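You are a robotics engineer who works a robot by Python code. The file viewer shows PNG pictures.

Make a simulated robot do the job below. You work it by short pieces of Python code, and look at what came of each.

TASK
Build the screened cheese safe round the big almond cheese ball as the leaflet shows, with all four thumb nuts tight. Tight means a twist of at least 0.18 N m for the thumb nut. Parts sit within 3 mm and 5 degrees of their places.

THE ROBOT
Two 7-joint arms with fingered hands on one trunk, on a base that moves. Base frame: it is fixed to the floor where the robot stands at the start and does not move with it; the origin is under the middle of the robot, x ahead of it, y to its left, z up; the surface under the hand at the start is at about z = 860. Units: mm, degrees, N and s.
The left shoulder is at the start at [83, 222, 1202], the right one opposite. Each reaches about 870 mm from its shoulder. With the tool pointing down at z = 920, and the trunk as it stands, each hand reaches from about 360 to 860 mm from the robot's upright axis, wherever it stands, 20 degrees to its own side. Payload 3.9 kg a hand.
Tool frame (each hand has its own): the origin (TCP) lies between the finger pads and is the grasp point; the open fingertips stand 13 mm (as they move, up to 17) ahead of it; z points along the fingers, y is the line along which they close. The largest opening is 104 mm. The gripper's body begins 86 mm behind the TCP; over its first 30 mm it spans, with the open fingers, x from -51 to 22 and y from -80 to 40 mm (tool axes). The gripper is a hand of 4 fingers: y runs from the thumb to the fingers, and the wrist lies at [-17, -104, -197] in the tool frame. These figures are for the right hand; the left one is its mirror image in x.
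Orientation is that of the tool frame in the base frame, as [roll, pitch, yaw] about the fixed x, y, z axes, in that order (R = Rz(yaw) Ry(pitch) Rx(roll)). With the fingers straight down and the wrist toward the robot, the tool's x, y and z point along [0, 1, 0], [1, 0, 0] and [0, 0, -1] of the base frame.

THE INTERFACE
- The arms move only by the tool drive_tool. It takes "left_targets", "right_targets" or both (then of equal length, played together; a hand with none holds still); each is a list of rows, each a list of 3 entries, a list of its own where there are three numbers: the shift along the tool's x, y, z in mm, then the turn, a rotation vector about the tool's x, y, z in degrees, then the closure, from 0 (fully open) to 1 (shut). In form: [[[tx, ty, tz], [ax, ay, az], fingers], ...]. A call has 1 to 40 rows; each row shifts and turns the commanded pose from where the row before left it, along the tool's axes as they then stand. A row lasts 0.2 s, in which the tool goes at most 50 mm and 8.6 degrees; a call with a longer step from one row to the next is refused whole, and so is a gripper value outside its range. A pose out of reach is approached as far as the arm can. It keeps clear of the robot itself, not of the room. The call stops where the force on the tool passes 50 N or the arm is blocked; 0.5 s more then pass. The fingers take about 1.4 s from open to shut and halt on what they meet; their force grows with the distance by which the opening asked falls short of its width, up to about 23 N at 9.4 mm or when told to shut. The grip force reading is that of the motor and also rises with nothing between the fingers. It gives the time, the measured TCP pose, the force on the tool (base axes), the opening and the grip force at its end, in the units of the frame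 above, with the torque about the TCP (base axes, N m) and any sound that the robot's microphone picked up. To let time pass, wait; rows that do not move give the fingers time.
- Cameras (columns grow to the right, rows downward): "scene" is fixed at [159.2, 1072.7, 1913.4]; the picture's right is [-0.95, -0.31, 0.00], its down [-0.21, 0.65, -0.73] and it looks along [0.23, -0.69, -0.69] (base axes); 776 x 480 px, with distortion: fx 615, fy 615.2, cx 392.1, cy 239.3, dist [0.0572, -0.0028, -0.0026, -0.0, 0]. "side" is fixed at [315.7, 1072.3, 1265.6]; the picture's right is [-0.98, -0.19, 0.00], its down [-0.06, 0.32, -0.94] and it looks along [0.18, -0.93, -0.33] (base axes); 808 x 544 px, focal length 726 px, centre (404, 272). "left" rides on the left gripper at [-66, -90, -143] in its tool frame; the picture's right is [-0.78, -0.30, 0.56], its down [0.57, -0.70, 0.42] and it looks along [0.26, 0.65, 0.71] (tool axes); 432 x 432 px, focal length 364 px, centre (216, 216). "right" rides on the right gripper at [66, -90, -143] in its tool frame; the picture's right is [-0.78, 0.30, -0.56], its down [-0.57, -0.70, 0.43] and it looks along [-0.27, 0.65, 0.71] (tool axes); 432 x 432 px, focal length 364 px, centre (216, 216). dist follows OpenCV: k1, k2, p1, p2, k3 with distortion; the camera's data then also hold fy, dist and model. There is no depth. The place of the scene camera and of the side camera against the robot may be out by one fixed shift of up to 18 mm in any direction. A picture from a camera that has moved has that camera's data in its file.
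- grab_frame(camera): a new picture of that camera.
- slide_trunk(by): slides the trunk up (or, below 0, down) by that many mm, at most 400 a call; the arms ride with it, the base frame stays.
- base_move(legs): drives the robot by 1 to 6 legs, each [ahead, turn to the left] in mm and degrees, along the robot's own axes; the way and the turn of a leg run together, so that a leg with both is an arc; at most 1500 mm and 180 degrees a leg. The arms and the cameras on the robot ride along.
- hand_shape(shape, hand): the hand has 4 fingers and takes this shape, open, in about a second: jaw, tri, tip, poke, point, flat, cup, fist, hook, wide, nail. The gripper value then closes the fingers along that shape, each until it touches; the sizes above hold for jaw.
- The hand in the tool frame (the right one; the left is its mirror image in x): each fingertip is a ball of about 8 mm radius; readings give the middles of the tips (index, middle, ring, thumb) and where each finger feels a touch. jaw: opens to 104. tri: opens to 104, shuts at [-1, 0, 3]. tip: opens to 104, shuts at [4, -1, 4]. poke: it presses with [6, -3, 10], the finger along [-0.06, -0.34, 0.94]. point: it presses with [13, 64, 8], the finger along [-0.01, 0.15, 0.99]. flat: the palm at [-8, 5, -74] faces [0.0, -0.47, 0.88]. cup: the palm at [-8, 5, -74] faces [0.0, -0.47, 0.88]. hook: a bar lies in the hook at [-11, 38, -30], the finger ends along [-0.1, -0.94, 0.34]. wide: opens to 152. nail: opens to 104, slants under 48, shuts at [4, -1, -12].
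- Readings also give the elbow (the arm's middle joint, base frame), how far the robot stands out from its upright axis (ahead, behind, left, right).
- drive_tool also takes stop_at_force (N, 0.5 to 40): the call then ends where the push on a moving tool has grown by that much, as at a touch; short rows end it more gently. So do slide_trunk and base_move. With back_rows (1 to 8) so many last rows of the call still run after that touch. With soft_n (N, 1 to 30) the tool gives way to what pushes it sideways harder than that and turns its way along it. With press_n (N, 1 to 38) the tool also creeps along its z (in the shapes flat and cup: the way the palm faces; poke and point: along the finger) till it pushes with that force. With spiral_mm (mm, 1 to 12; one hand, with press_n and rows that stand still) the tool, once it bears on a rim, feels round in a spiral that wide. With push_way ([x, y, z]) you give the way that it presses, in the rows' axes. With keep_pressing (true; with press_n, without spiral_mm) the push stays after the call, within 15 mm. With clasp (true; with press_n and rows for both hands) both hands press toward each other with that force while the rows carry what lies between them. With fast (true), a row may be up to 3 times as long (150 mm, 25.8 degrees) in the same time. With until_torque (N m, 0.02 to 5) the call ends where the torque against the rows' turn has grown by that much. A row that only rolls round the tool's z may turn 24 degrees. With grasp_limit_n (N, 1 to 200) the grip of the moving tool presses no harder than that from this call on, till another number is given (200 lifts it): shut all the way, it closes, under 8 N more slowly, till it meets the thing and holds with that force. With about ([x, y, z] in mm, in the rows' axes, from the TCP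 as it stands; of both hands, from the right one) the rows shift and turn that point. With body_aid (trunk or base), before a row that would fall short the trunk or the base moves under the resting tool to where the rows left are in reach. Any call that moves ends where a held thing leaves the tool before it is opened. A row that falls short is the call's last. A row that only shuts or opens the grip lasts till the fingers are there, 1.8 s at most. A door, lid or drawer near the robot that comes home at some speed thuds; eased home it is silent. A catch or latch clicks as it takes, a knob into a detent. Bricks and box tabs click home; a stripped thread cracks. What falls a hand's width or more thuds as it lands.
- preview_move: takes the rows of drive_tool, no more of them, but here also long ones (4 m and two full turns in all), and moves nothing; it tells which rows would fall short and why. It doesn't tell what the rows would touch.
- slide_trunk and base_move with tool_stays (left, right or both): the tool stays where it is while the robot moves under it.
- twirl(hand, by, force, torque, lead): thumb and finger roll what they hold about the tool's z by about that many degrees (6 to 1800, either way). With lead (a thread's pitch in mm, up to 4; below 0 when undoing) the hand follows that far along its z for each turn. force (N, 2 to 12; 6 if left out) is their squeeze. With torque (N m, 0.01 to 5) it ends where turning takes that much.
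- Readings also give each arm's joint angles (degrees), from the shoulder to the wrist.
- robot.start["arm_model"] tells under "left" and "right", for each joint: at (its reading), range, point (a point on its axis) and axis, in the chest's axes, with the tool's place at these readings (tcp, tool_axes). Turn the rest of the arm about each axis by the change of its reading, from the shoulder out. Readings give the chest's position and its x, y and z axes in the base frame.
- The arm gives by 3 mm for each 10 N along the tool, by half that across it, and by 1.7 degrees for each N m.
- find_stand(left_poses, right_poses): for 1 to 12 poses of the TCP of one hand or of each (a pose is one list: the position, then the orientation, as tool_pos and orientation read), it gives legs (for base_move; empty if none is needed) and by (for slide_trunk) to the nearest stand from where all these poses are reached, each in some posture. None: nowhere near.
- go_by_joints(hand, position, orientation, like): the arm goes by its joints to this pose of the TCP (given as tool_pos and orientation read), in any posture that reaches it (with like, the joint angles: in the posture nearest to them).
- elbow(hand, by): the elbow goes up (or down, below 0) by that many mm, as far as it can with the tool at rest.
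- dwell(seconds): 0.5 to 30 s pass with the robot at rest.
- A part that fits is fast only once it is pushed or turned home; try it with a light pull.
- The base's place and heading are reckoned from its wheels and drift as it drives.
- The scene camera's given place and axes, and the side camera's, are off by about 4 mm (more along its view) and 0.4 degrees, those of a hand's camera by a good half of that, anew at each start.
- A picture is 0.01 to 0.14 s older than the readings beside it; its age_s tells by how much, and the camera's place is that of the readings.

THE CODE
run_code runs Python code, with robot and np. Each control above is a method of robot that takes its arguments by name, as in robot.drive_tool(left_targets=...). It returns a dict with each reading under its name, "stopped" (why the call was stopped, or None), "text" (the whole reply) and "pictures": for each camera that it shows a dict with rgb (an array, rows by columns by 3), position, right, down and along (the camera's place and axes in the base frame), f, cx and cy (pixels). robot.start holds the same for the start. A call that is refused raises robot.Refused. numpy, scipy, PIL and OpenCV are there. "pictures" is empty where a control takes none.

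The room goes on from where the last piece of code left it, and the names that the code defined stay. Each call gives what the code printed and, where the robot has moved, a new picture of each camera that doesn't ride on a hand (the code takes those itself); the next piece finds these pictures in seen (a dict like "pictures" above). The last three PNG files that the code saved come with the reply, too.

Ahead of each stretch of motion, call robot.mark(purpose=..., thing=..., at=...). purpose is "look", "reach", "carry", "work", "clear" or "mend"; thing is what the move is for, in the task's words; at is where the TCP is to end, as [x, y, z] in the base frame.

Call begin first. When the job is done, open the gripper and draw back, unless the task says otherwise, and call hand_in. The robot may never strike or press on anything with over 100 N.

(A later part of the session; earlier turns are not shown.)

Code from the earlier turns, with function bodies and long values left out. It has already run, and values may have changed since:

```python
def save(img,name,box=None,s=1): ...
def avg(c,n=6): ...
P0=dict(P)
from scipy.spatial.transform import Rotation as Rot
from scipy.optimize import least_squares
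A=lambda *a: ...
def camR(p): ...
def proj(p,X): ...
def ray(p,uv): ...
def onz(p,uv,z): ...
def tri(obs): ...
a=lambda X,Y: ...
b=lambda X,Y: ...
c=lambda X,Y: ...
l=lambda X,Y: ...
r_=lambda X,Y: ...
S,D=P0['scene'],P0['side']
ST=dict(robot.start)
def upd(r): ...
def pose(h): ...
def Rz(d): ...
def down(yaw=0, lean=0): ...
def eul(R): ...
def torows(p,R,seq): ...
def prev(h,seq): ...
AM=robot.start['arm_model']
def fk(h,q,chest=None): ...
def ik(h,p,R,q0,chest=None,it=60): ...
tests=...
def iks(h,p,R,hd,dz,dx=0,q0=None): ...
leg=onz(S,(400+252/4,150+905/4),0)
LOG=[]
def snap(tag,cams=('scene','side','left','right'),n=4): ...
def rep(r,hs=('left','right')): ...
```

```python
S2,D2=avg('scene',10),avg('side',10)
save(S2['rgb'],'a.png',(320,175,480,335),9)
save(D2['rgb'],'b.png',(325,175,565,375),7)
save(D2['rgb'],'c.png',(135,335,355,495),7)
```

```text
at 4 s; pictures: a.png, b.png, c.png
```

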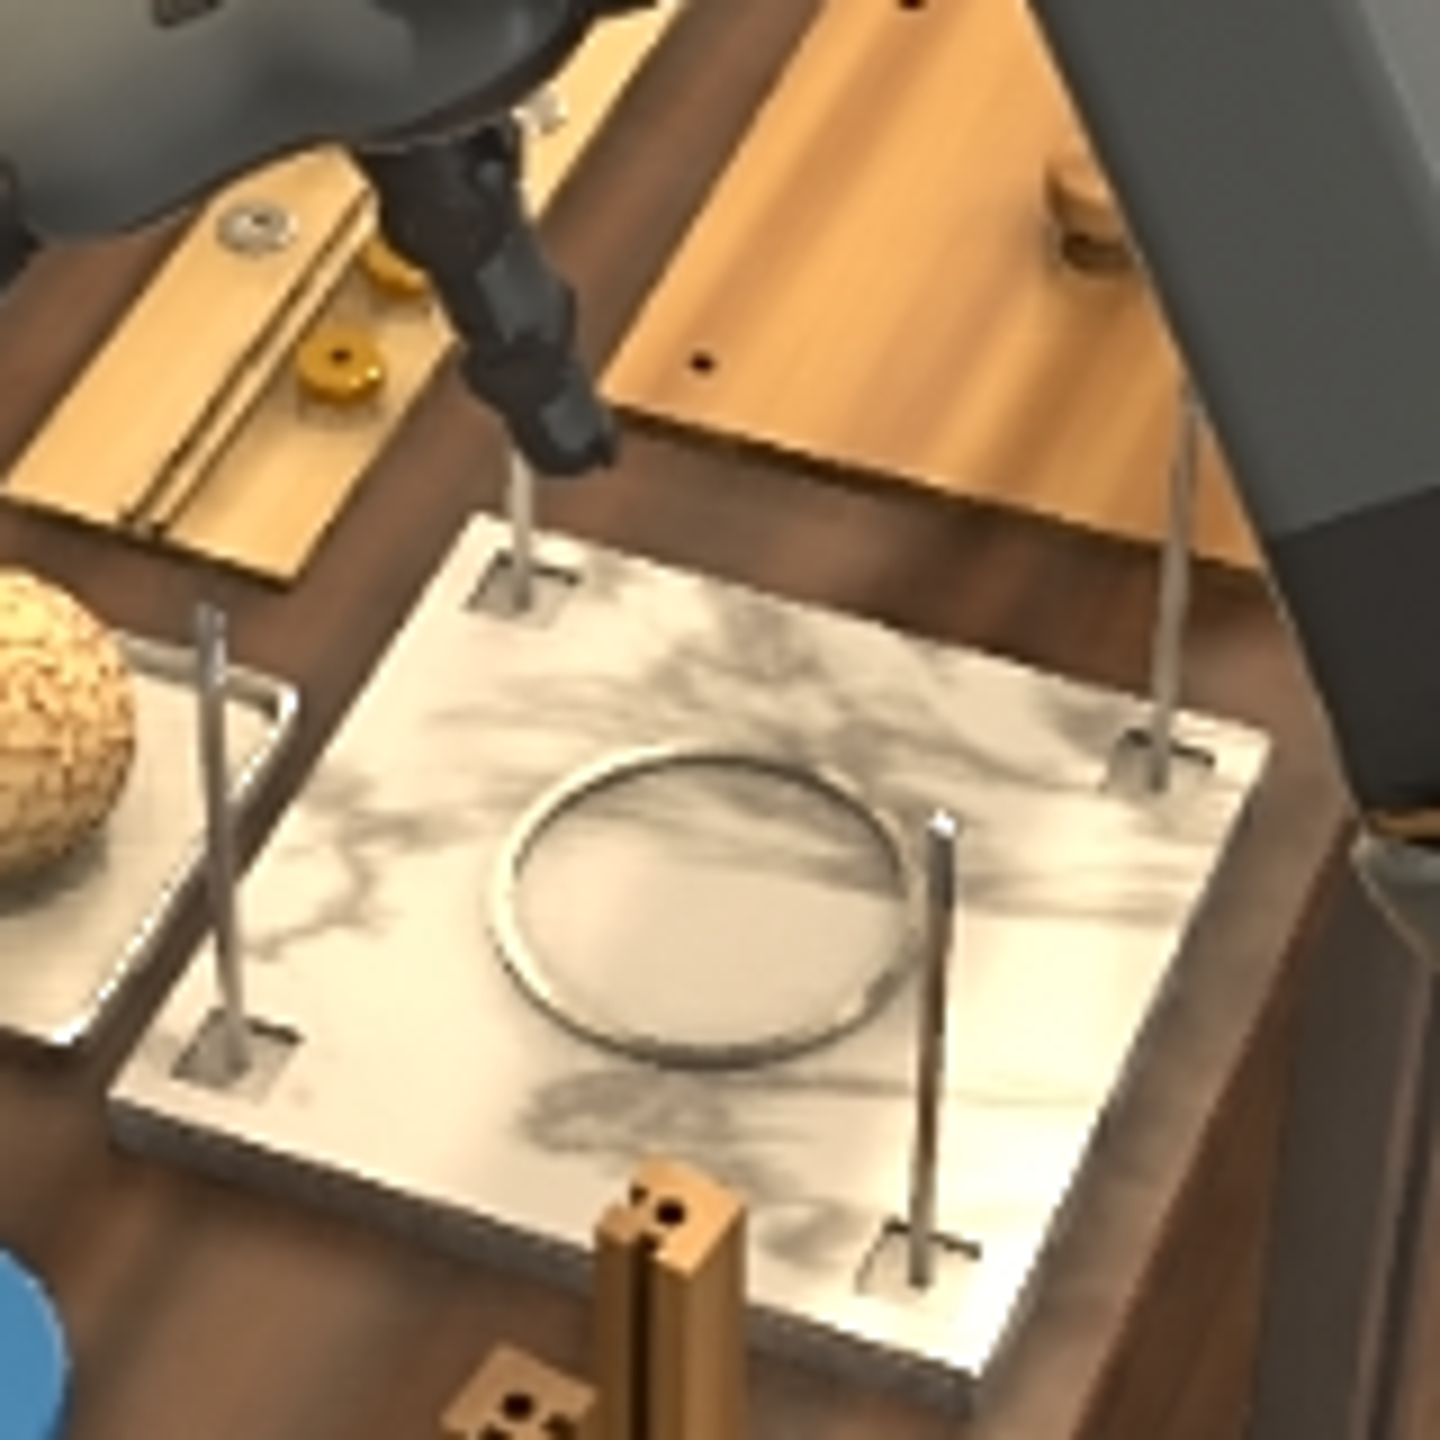

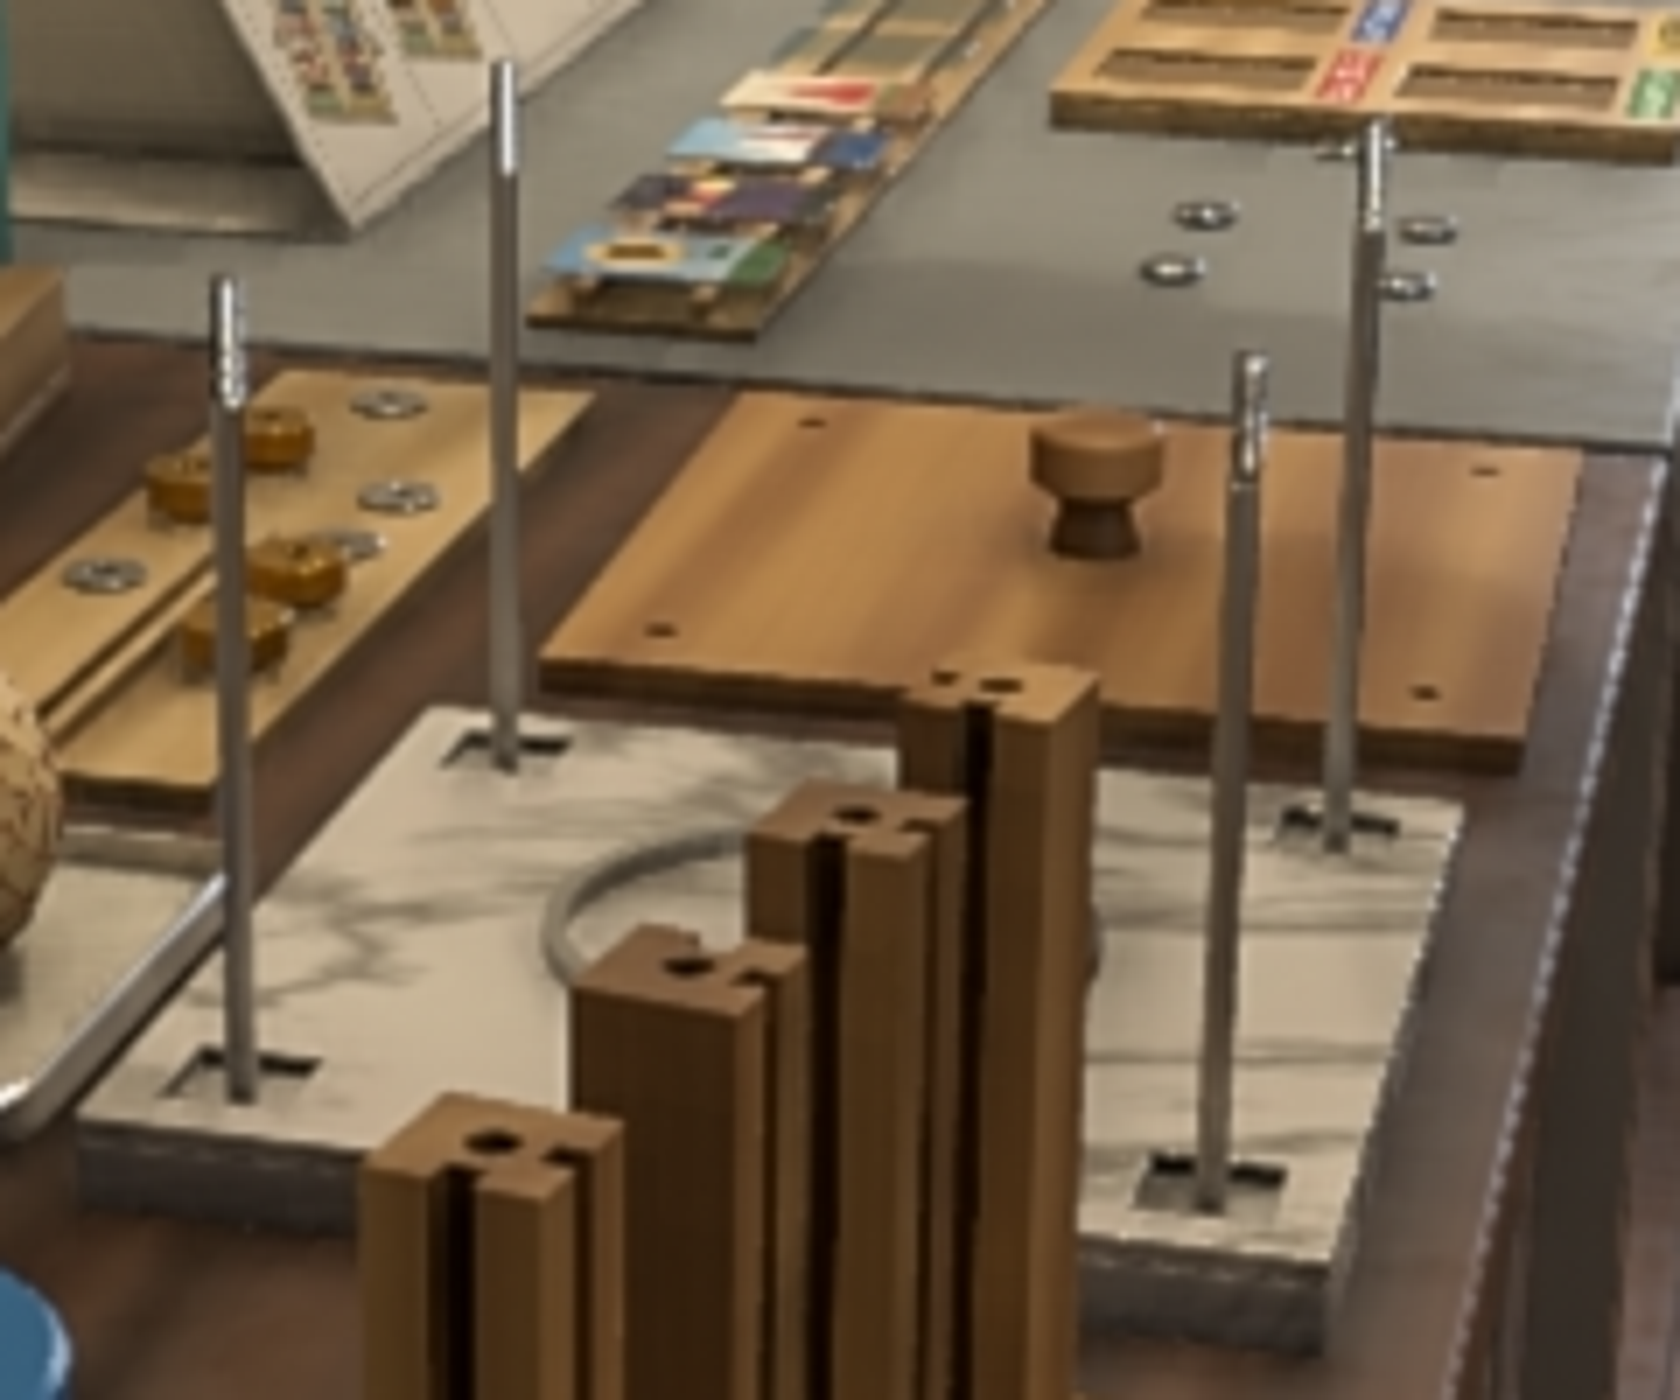

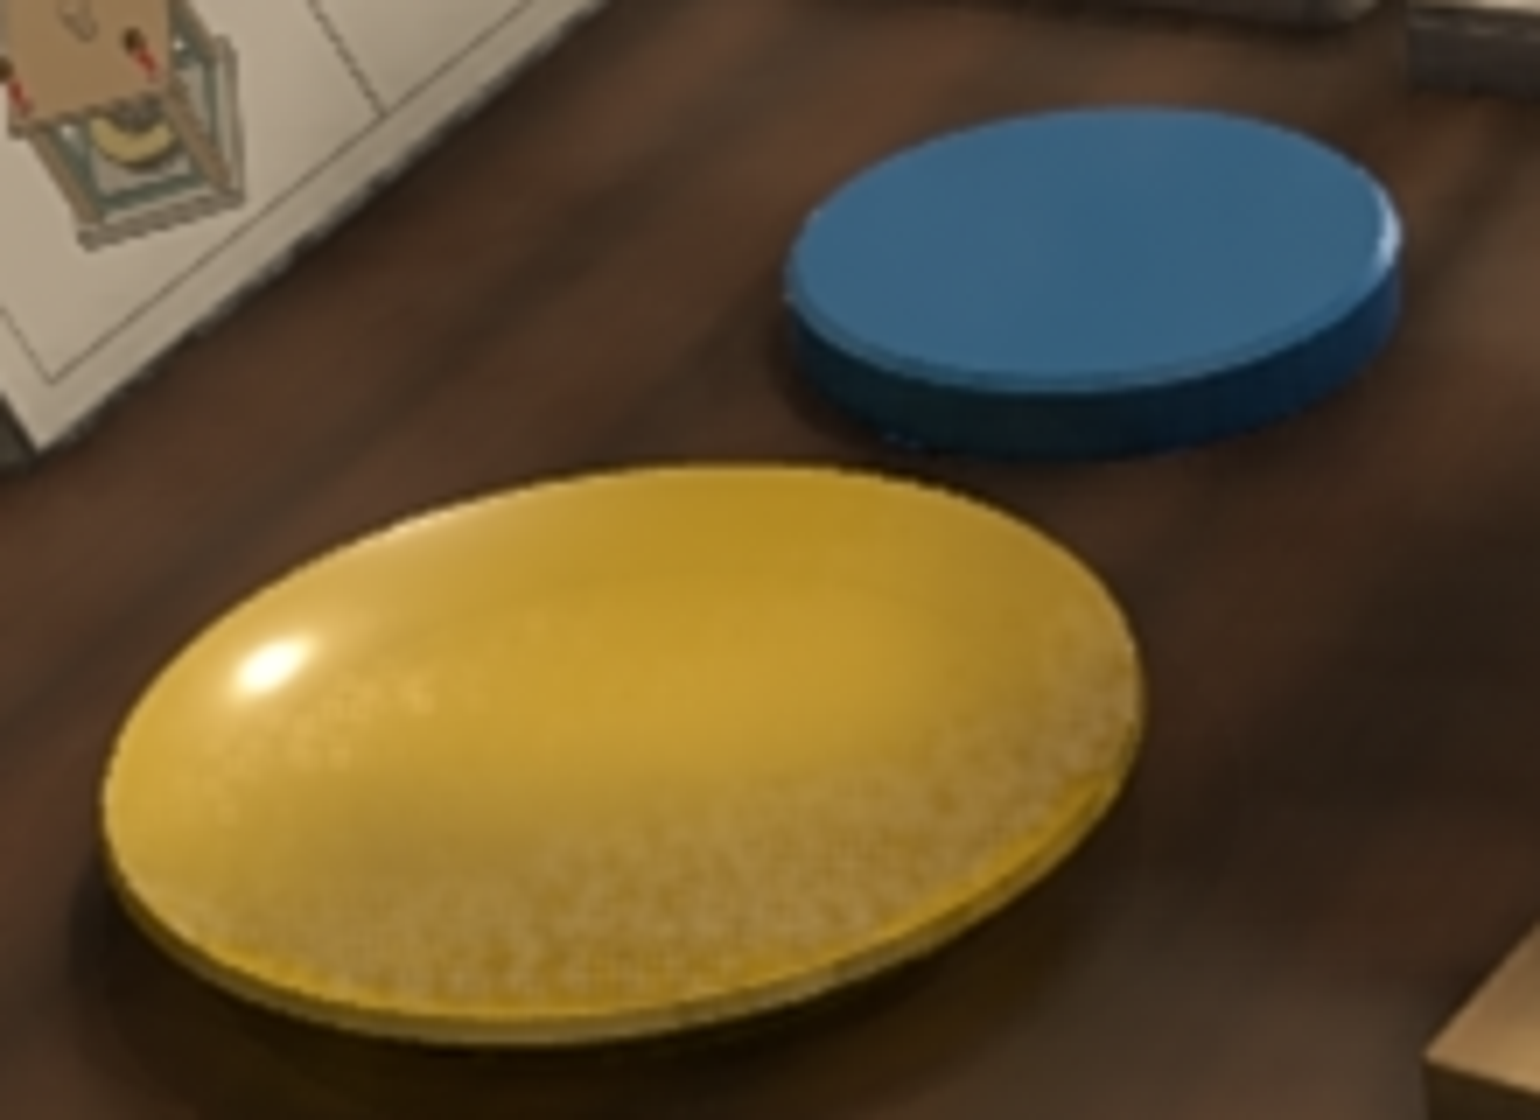

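```python
save(LOG[0]['right']['rgb'],'a.png',(0,50,240,432),4.5)
save(LOG[1]['right']['rgb'],'b.png',(0,120,200,432),5)
save(LOG[2]['right']['rgb'],'c.png',(0,160,280,432),6)
```

```text
at 4 s; pictures: a.png, b.png, c.png
```

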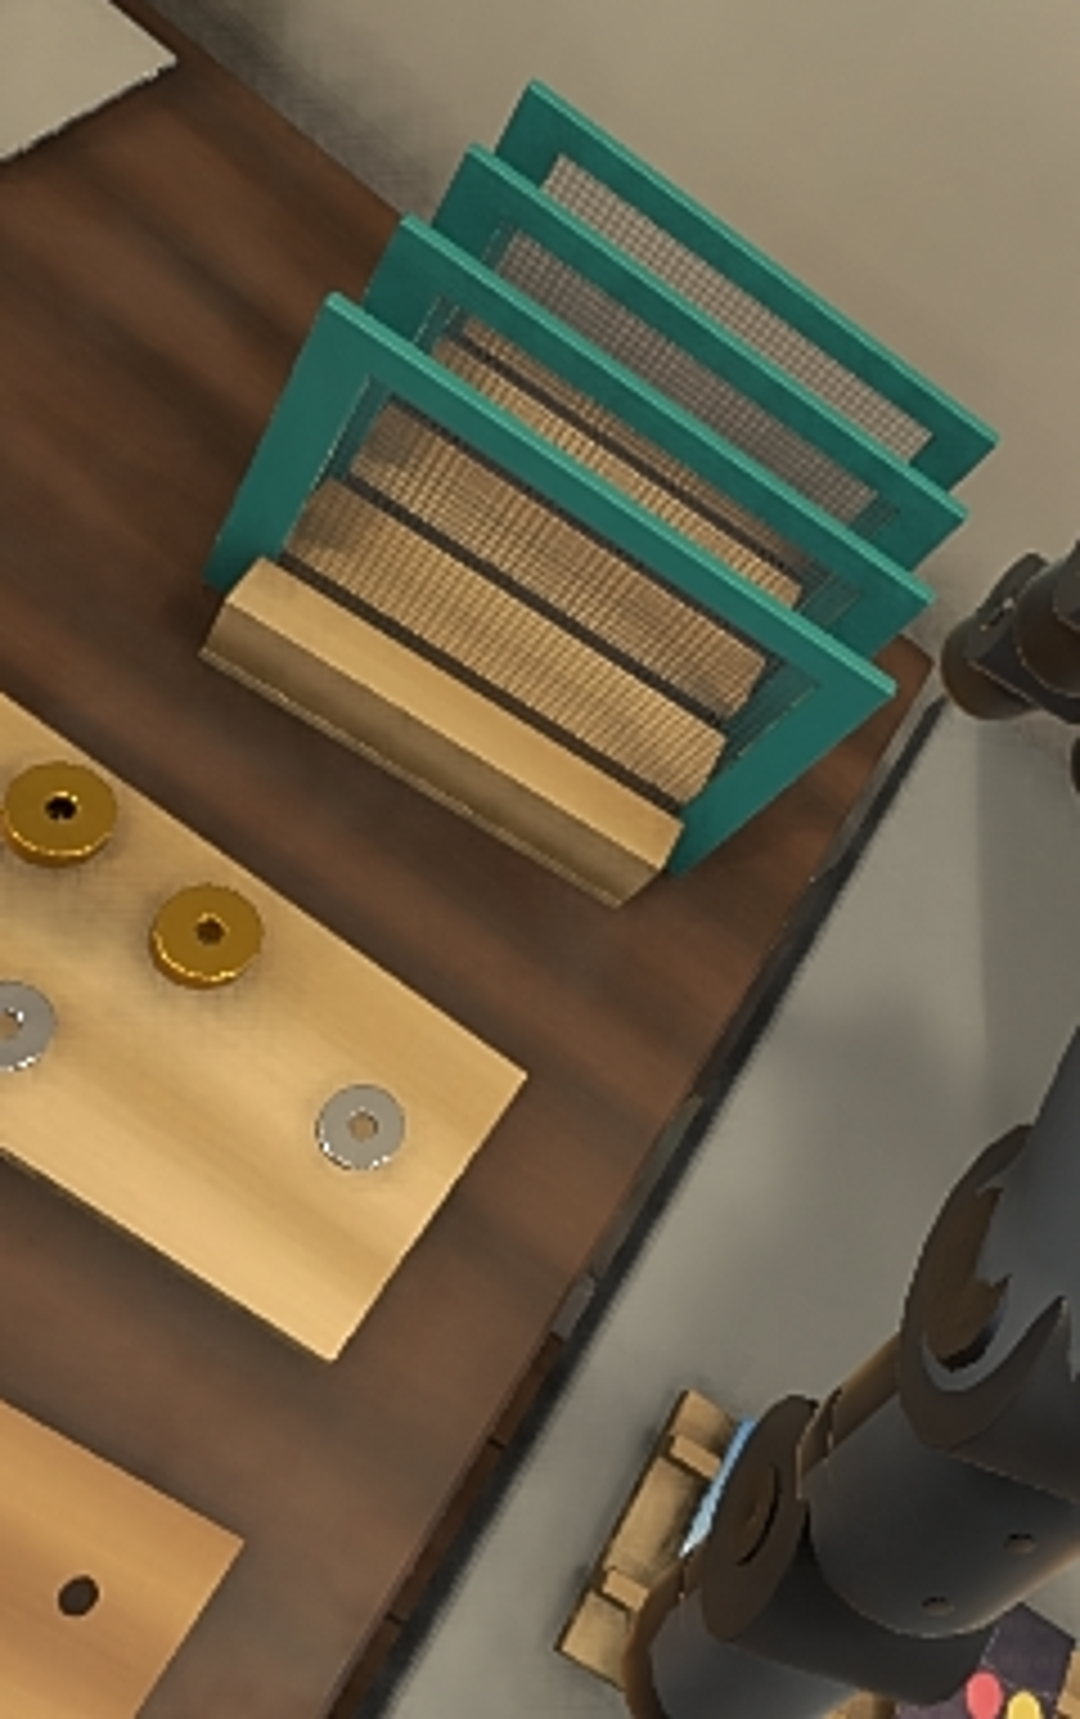

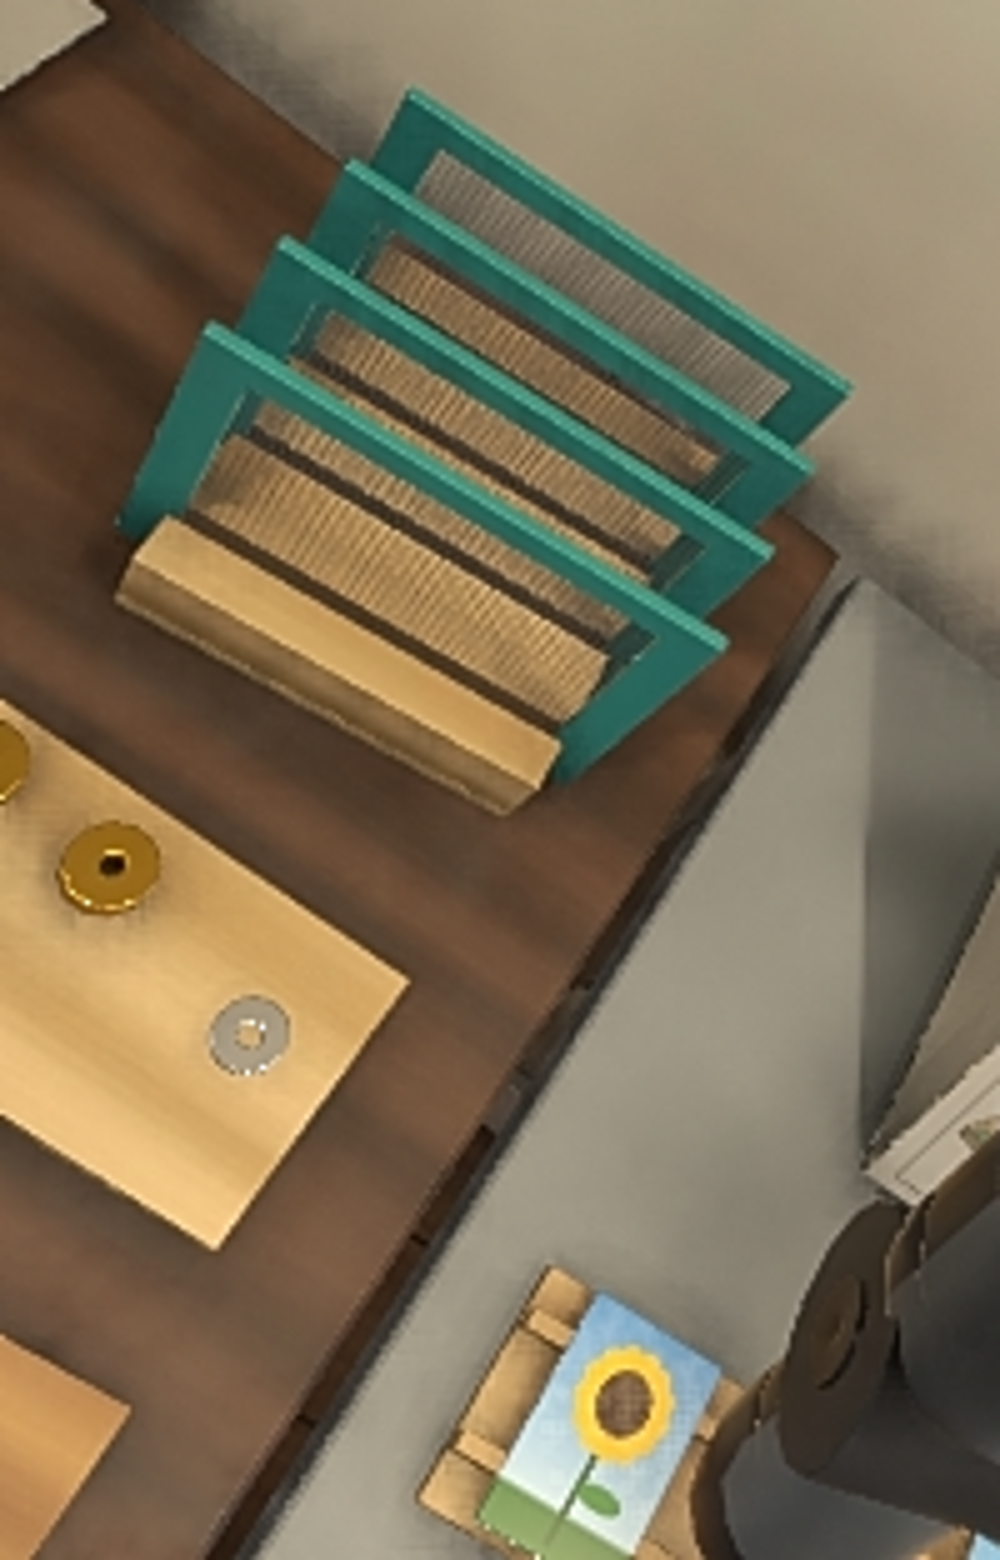

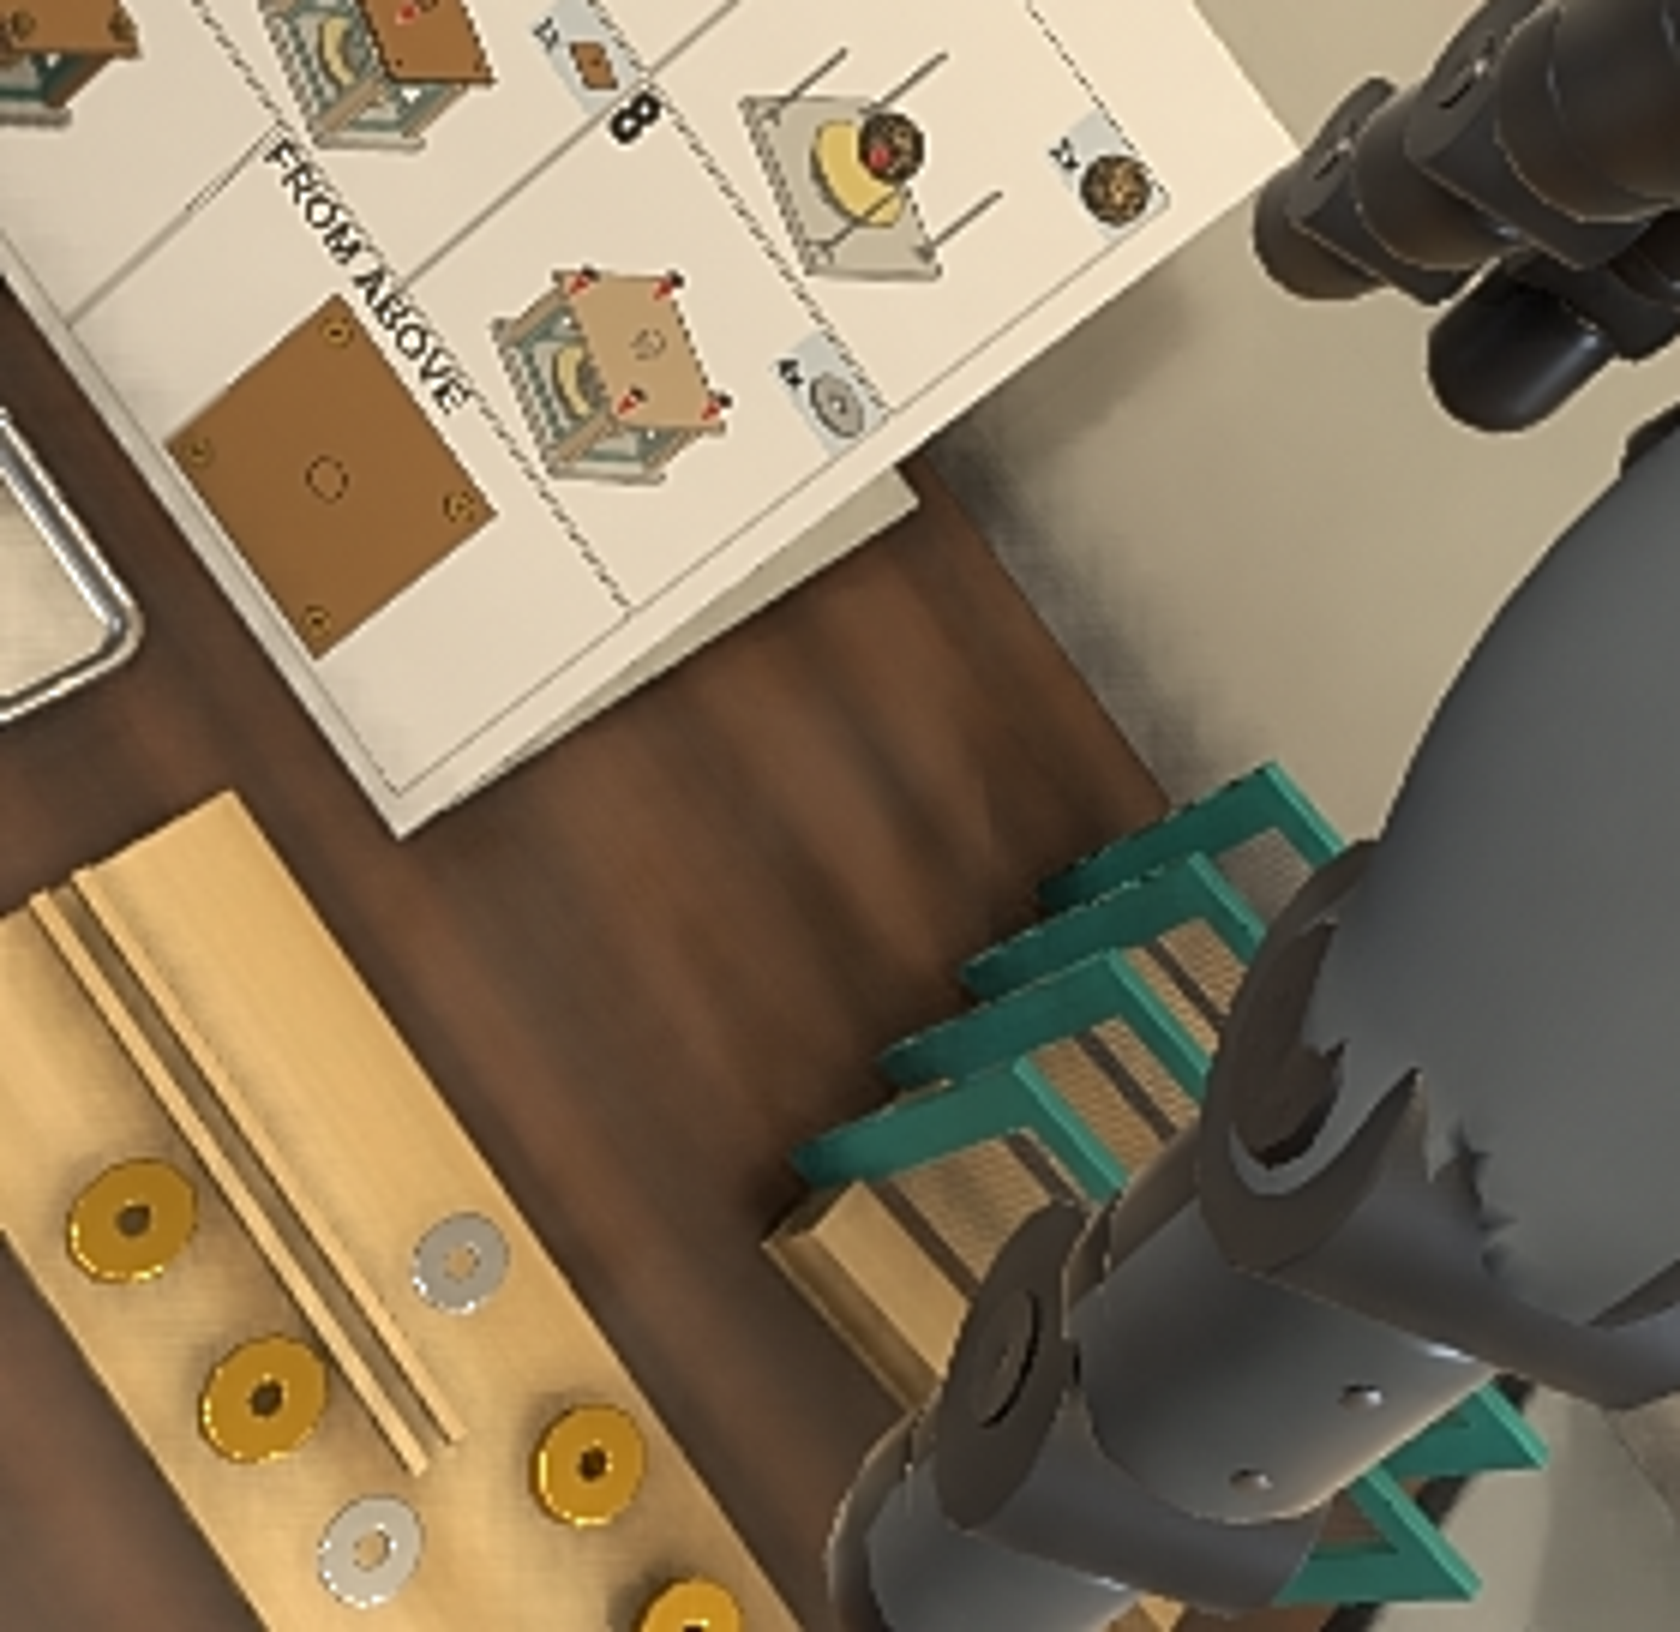

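```python
save(LOG[0]['left']['rgb'],'a.png',(232,90,432,432),5)
save(LOG[1]['left']['rgb'],'b.png',(172,0,432,432),4)
save(LOG[2]['left']['rgb'],'c.png',(252,0,432,432),4)
```

```text
at 4 s; pictures: a.png, b.png, c.png
```

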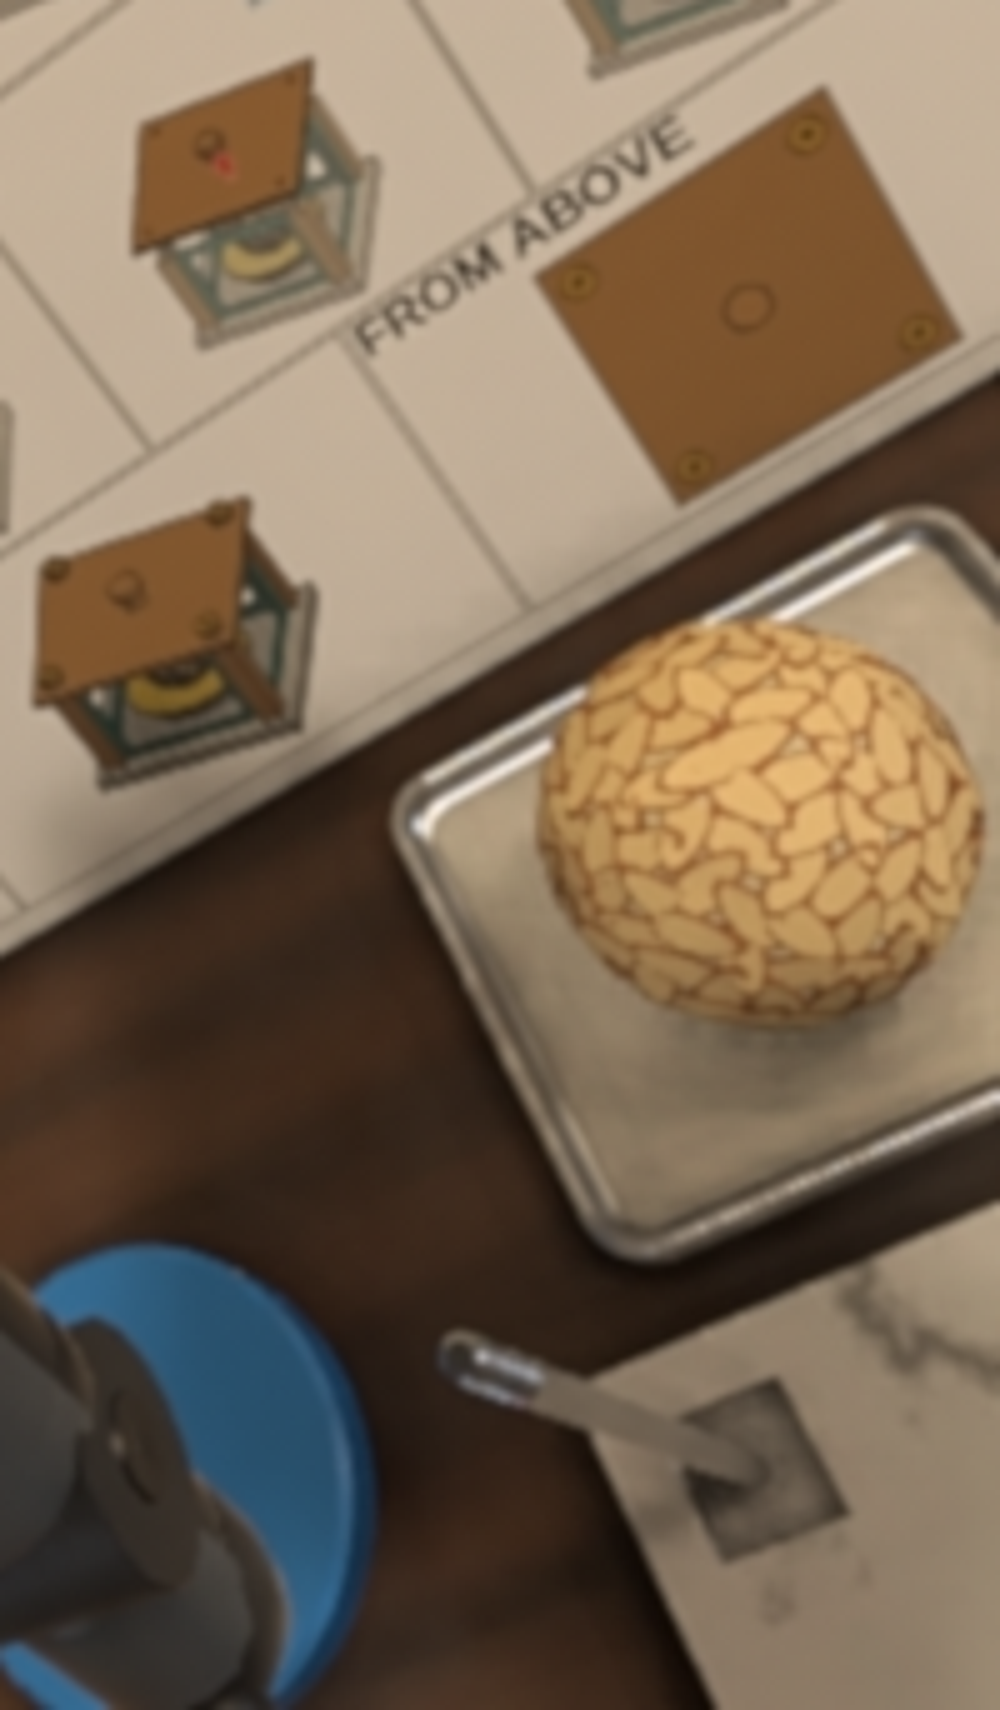

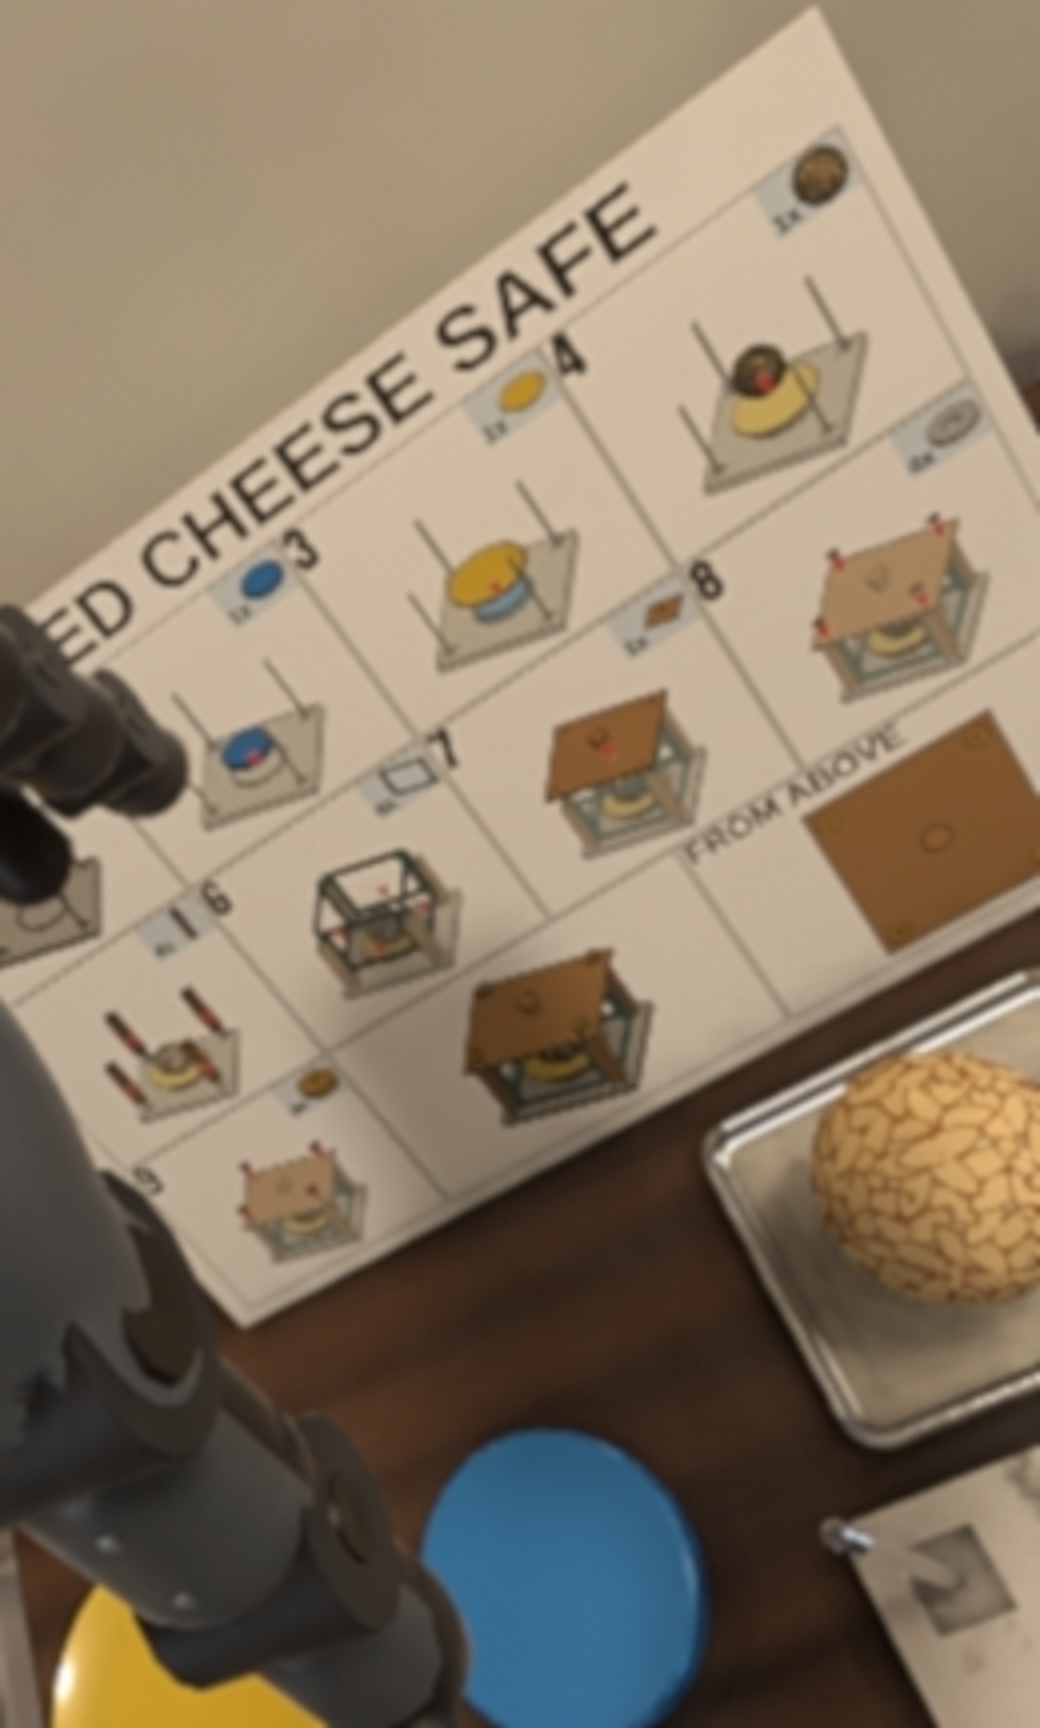

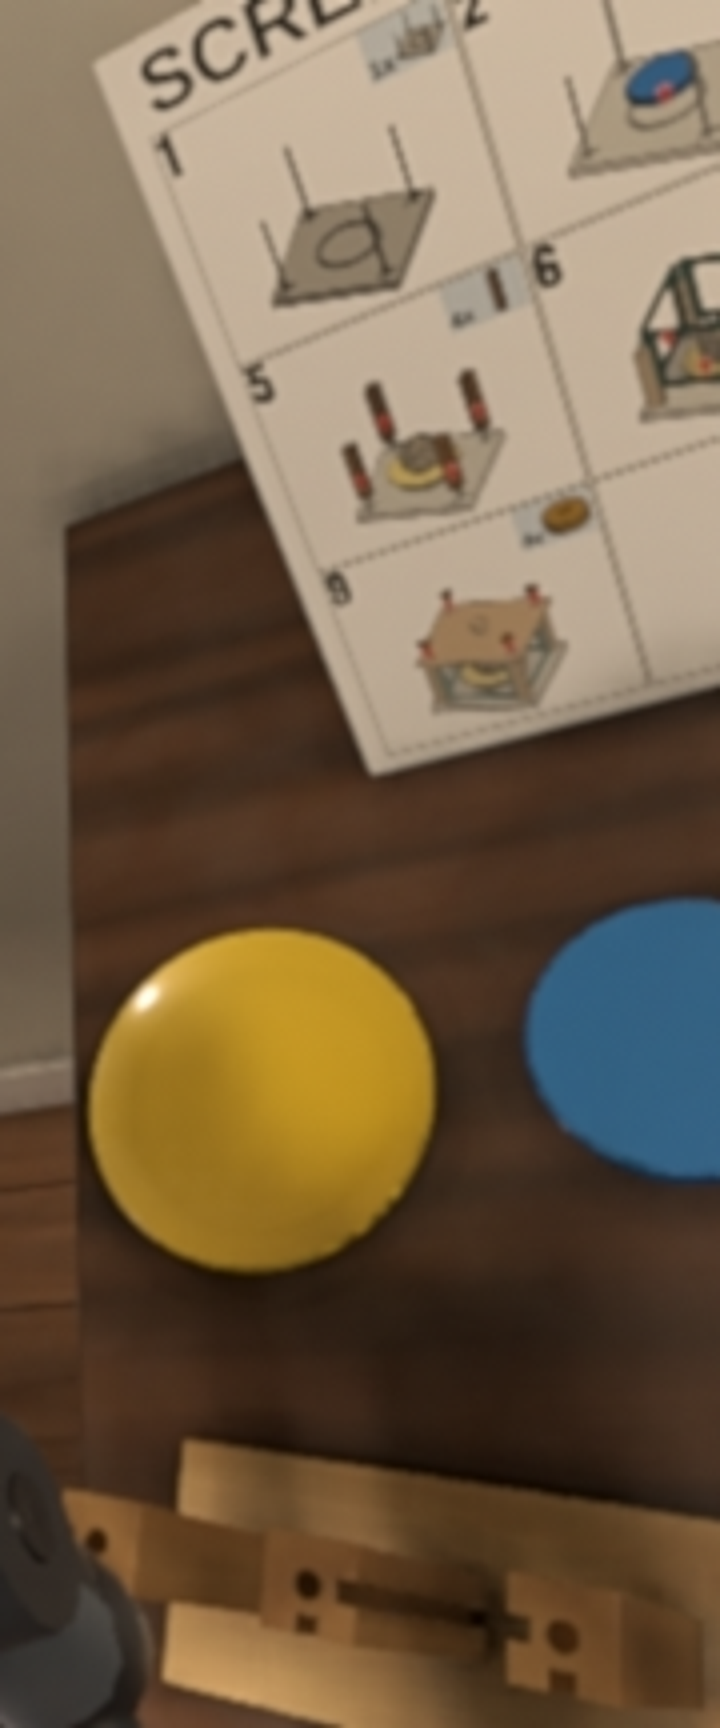

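```python
OBS=[]
def add(key,box,s,d,sig=0.4):
    for n,(X,Y) in d.items():
        OBS[:]=[o for o in OBS if not(o[0]==key and o[1]==n)]
        OBS.append((key,n,A(box[0]+X/s,box[1]+Y/s),sig))
add('scene',(320,175),9,dict(sFL=(107,1097),sFR=(476,512),sNR=(1272,738),sNL=(977,1376),rFL=(207,610),rNL=(942,822),bFL=(235,1070),bFR=(521,603),bNR=(1159,783),bNL=(918,1281),hFL=(702,362),nut4=(340,355),w4=(256,226),p4=(670,1212),p3=(517,1405),tNL=(291,577)))
add('scene',(270,90),6,dict(rFR=(641,603),rNR=(1099,728),hNL=(1176,856),hNR=(1288,599),lNR=(1352,580),lNL=(1215,908),lFL=(696,771),nut1=(581,514),nut2=(531,572),nut3=(572,677),w2=(650,583),w3=(605,638),knob=(1037,620),tFL=(300,836),s1L=(80,297),s1R=(214,107),s2L=(157,313),s2R=(288,120),s3L=(238,325),s3R=(362,132),s4L=(316,340),s4R=(437,143)),0.5)
add('scene',(210,270),6,dict(p1=(781,654),p2=(898,505),pbFL=(637,932),pbNL=(850,1055)))
add('scene',(120,110),5,dict(LTR=(640,44),LTL=(37,620),LBL=(517,1168),LBR=(980,545),Aa=(779,567),Ad=(858,679),Ac=(922,594)),0.5)
add('side',(325,175),7,dict(sFL=(76,1117),sFR=(433,705),sNR=(1465,803),sNL=(1330,1260),rFL=(226,279),rFR=(503,63),rNR=(1378,123),rNL=(1251,356),bFL=(241,1098),bFR=(506,768),bNR=(1335,848),bNL=(1209,1206),hFL=(661,629),hFR=(812,423),hNL=(1425,692),hNR=(1486,470),lFL=(538,657),lFR=(741,391),lNR=(1582,449),lNL=(1524,737),knob=(1098,428),p1=(494,1141),p2=(689,965),p3=(855,814),p4=(1001,684),w1=(388,403),w2=(398,495),w4=(104,573),tNR=(598,392),tFR=(287,369),nut3=(298,553)))
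add('side',(230,150),5,dict(s1L=(54,137),s1R=(203,50),s2L=(152,140),s2R=(290,55),s3L=(250,143),s3R=(378,58),s4L=(351,147),s4R=(470,58)),0.5)
add('side',(135,335),7,dict(LBL=(42,450),pbFL=(1424,1058)))
add('side',(0,100),4,dict(LTR=(781,35),Aa=(935,617),Ab=(1017,565),Ad=(1031,777)),0.5)
add((0,'right'),(0,50),4.5,dict(s1L=(534,84),s1R=(995,440),s2L=(473,147),s2R=(964,516),s3L=(406,218),s3R=(932,599),s4L=(332,296),s4R=(894,686),nut2=(61,807),nut1=(209,931),w1=(362,1126),w2=(10,1025),tFR=(528,1075),tNR=(333,1361),lFR=(244,1541),hFR=(78,1596),foot=(178,61)))
add((1,'right'),(0,120),5,dict(s1L=(411,91),s1R=(851,389),s2L=(350,163),s2R=(813,467),s3L=(284,239),s3R=(772,552),s4L=(210,325),s4R=(726,642),nut1=(112,864),w1=(250,1034),tFR=(410,981),tNR=(216,1250),lFR=(130,1409),foot=(108,16)))
add((2,'right'),(0,160),6,dict(s1L=(1271,766),s2L=(1196,855),s3L=(1111,953),s4L=(1020,1062),s1R=(1546,1457),s2R=(1476,1590),nut4=(134,1219),nut3=(266,1399),nut2=(592,1464),w4=(461,1262),w3=(371,1550),tFL=(232,790),LBR=(401,840),foot=(918,501),Aa=(337,294),Ab=(497,513),Ac=(317,660),Ad=(164,442)))
add((0,'left'),(232,90),5,dict(Aa=(535,276),Ab=(825,87),Ac=(963,337),Ad=(681,506),rFL=(459,1354),bFL=(748,1470)))
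add((1,'left'),(172,0),4,dict(LTR=(815,6),LBL=(245,1329),Aa=(803,818),Ab=(989,710),Ad=(892,955),rFL=(835,1534)))
add((2,'left'),(252,0),4,dict(LTL=(93,65),LBL=(372,777),p1=(96,1540),p2=(308,1584),p3=(563,1637),pbFL=(185,1440),pbNL=(163,1678)))
CAL={}
def fixcam(p,dp,dr,hand):
    R=camR(p); q=dict(p)
    q['position']=p['position']+(R.T@dp if hand else dp)
    R2=Rot.from_rotvec(np.radians(dr)).as_matrix()@R
    q['right'],q['down'],q['along']=R2; return q
def xform(p,t):
    Z=Rz(t[2]); q=dict(p); q['position']=Z.apply(p['position'])+A(t[0],t[1],0)
    for k in ('right','down','along'): q[k]=Z.apply(p[k])
    return q
NPRE=2
EXTRA=[]
def bundle(verbose=True):
    keys=sorted({o[0] for o in OBS if isinstance(o[0],tuple)})
    names=sorted({o[1] for o in OBS if sum(x[1]==o[1] for x in OBS)>1})
    raw={'scene':S2,'side':D2,**{k:LOG[k[0]][k[1]] for k in keys}}
    X0=np.array([tri([(raw[o[0]],o[2]) for o in OBS if o[1]==n])[0] for n in names])
    sig=np.r_[[10]*3,[4]*3,[.4]*3,[4]*3,[.4]*3,[2.3]*3,[.25]*3,[2.3]*3,[.25]*3,[2,2,.3],np.tile([.8]*3+[.07]*3,len(keys))]
    n0=len(sig); idx={n:i for i,n in enumerate(names)}
    grp={k:[o for o in OBS if o[0]==k and o[1] in idx] for k in raw}
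    G={k:(np.array([idx[o[1]] for o in g],int),np.array([o[2] for o in g]),np.array([o[3] for o in g])) for k,g in grp.items() if g}
    def cams(x):
        C={'scene':xform(fixcam(S2,x[0:3]+x[3:6],x[6:9],0),x[27:30]),'side':xform(fixcam(D2,x[0:3]+x[9:12],x[12:15],0),x[27:30])}
        for i,k in enumerate(keys):
            o=15 if k[1]=='left' else 21; e=x[30+6*i:36+6*i]
            c_=fixcam(raw[k],x[o:o+3]+e[:3],x[o+3:o+6]+e[3:],1)
            C[k]=xform(c_,x[27:30]) if k[0]<NPRE else c_
        return C
    def res(x):
        C=cams(x); X=x[n0:].reshape(-1,3); out=[x[:n0]/sig]
        for k,(ii,uv,s) in G.items(): out.append(((proj(C[k],X[ii])-uv)/s[:,None]).ravel())
        Pn={n:X[i] for n,i in idx.items()}
        for f in EXTRA: out.append(np.atleast_1d(f(Pn,C)))
        return np.concatenate(out)
    sol=least_squares(res,np.r_[np.zeros(n0),X0.ravel()],loss='soft_l1',f_scale=2.0,x_scale='jac',max_nfev=25)
    x=sol.x; C=cams(x); X={n:x[n0+3*i:n0+3*i+3] for n,i in idx.items()}
    cov=np.linalg.inv(sol.jac.T@sol.jac); sd=np.sqrt(np.diag(cov))
    CAL.update(x=x[:n0],C=C,X=X,sd={n:sd[n0+3*i:n0+3*i+3] for n,i in idx.items()},left=x[15:21],right=x[21:27])
    if verbose:
        with np.printoptions(precision=2):
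            print('cost',sol.cost,len(sol.fun)-len(x),'shift',x[:3],'scene',x[3:9],'side',x[9:15],'\nleft',x[15:21],sd[15:21],'\nright',x[21:27],sd[21:27],'odo',x[27:30])
            for i,k in enumerate(keys): print(k,x[30+6*i:36+6*i])
        for o in OBS:
            if o[1] in X:
                e=proj(C[o[0]],X[o[1]])-o[2]
                if np.abs(e).max()>0.9: print('  big',o[0],o[1],e)
    return X
def level(ns,s=0.4): return lambda Pn,C:(lambda z:(z-z.mean())/s)(np.array([Pn[n][2] for n in ns]))
EXTRA[:]=[level(['sFL','sFR','sNL','sNR']),level(['rFL','rFR','rNL','rNR']),level(['p1','p2','p3','p4']),level(['hFL','hFR','hNL','hNR','lFL','lFR','lNL','lNR']),level(['w1','w2','w3','w4']),level(['nut1','nut2','nut3','nut4']),level(['tFL','tFR','tNR','tNL']),level(['LBL','LBR']),level(['LTL','LTR']),level(['bFL','bFR','bNL','bNR'],0.7),
 lambda Pn,C:np.concatenate([(Pn['r'+k][:2]-Pn['b'+k][:2])/0.4 for k in ('FL','FR','NL','NR')])]
import time; t0=time.time(); X=bundle(); print(time.time()-t0)
for n in X: print(n,X[n],CAL['sd'][n])
```

```text
Traceback (most recent call last):
  File "code11", line 71, in <module>
    import time; t0=time.time(); X=bundle(); print(time.time()-t0)
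                                   ~~~~~~^^
  File "code11", line 55, in bundle
    sol=least_squares(res,np.r_[np.zeros(n0),X0.ravel()],loss='soft_l1',f_scale=2.0,x_scale='jac',max_nfev=25)
  File "code11", line 53, in res
    for f in EXTRA: out.append(np.atleast_1d(f(Pn,C)))
                                             ~^^^^^^
  File "code11", line 68, in <lambda>
    def level(ns,s=0.4): return lambda Pn,C:(lambda z:(z-z.mean())/s)(np.array([Pn[n][2] for n in ns]))
                                                                                ~~^^^
KeyError: 'tNL'
at 4 s; pictures: none, as the robot has not moved
```

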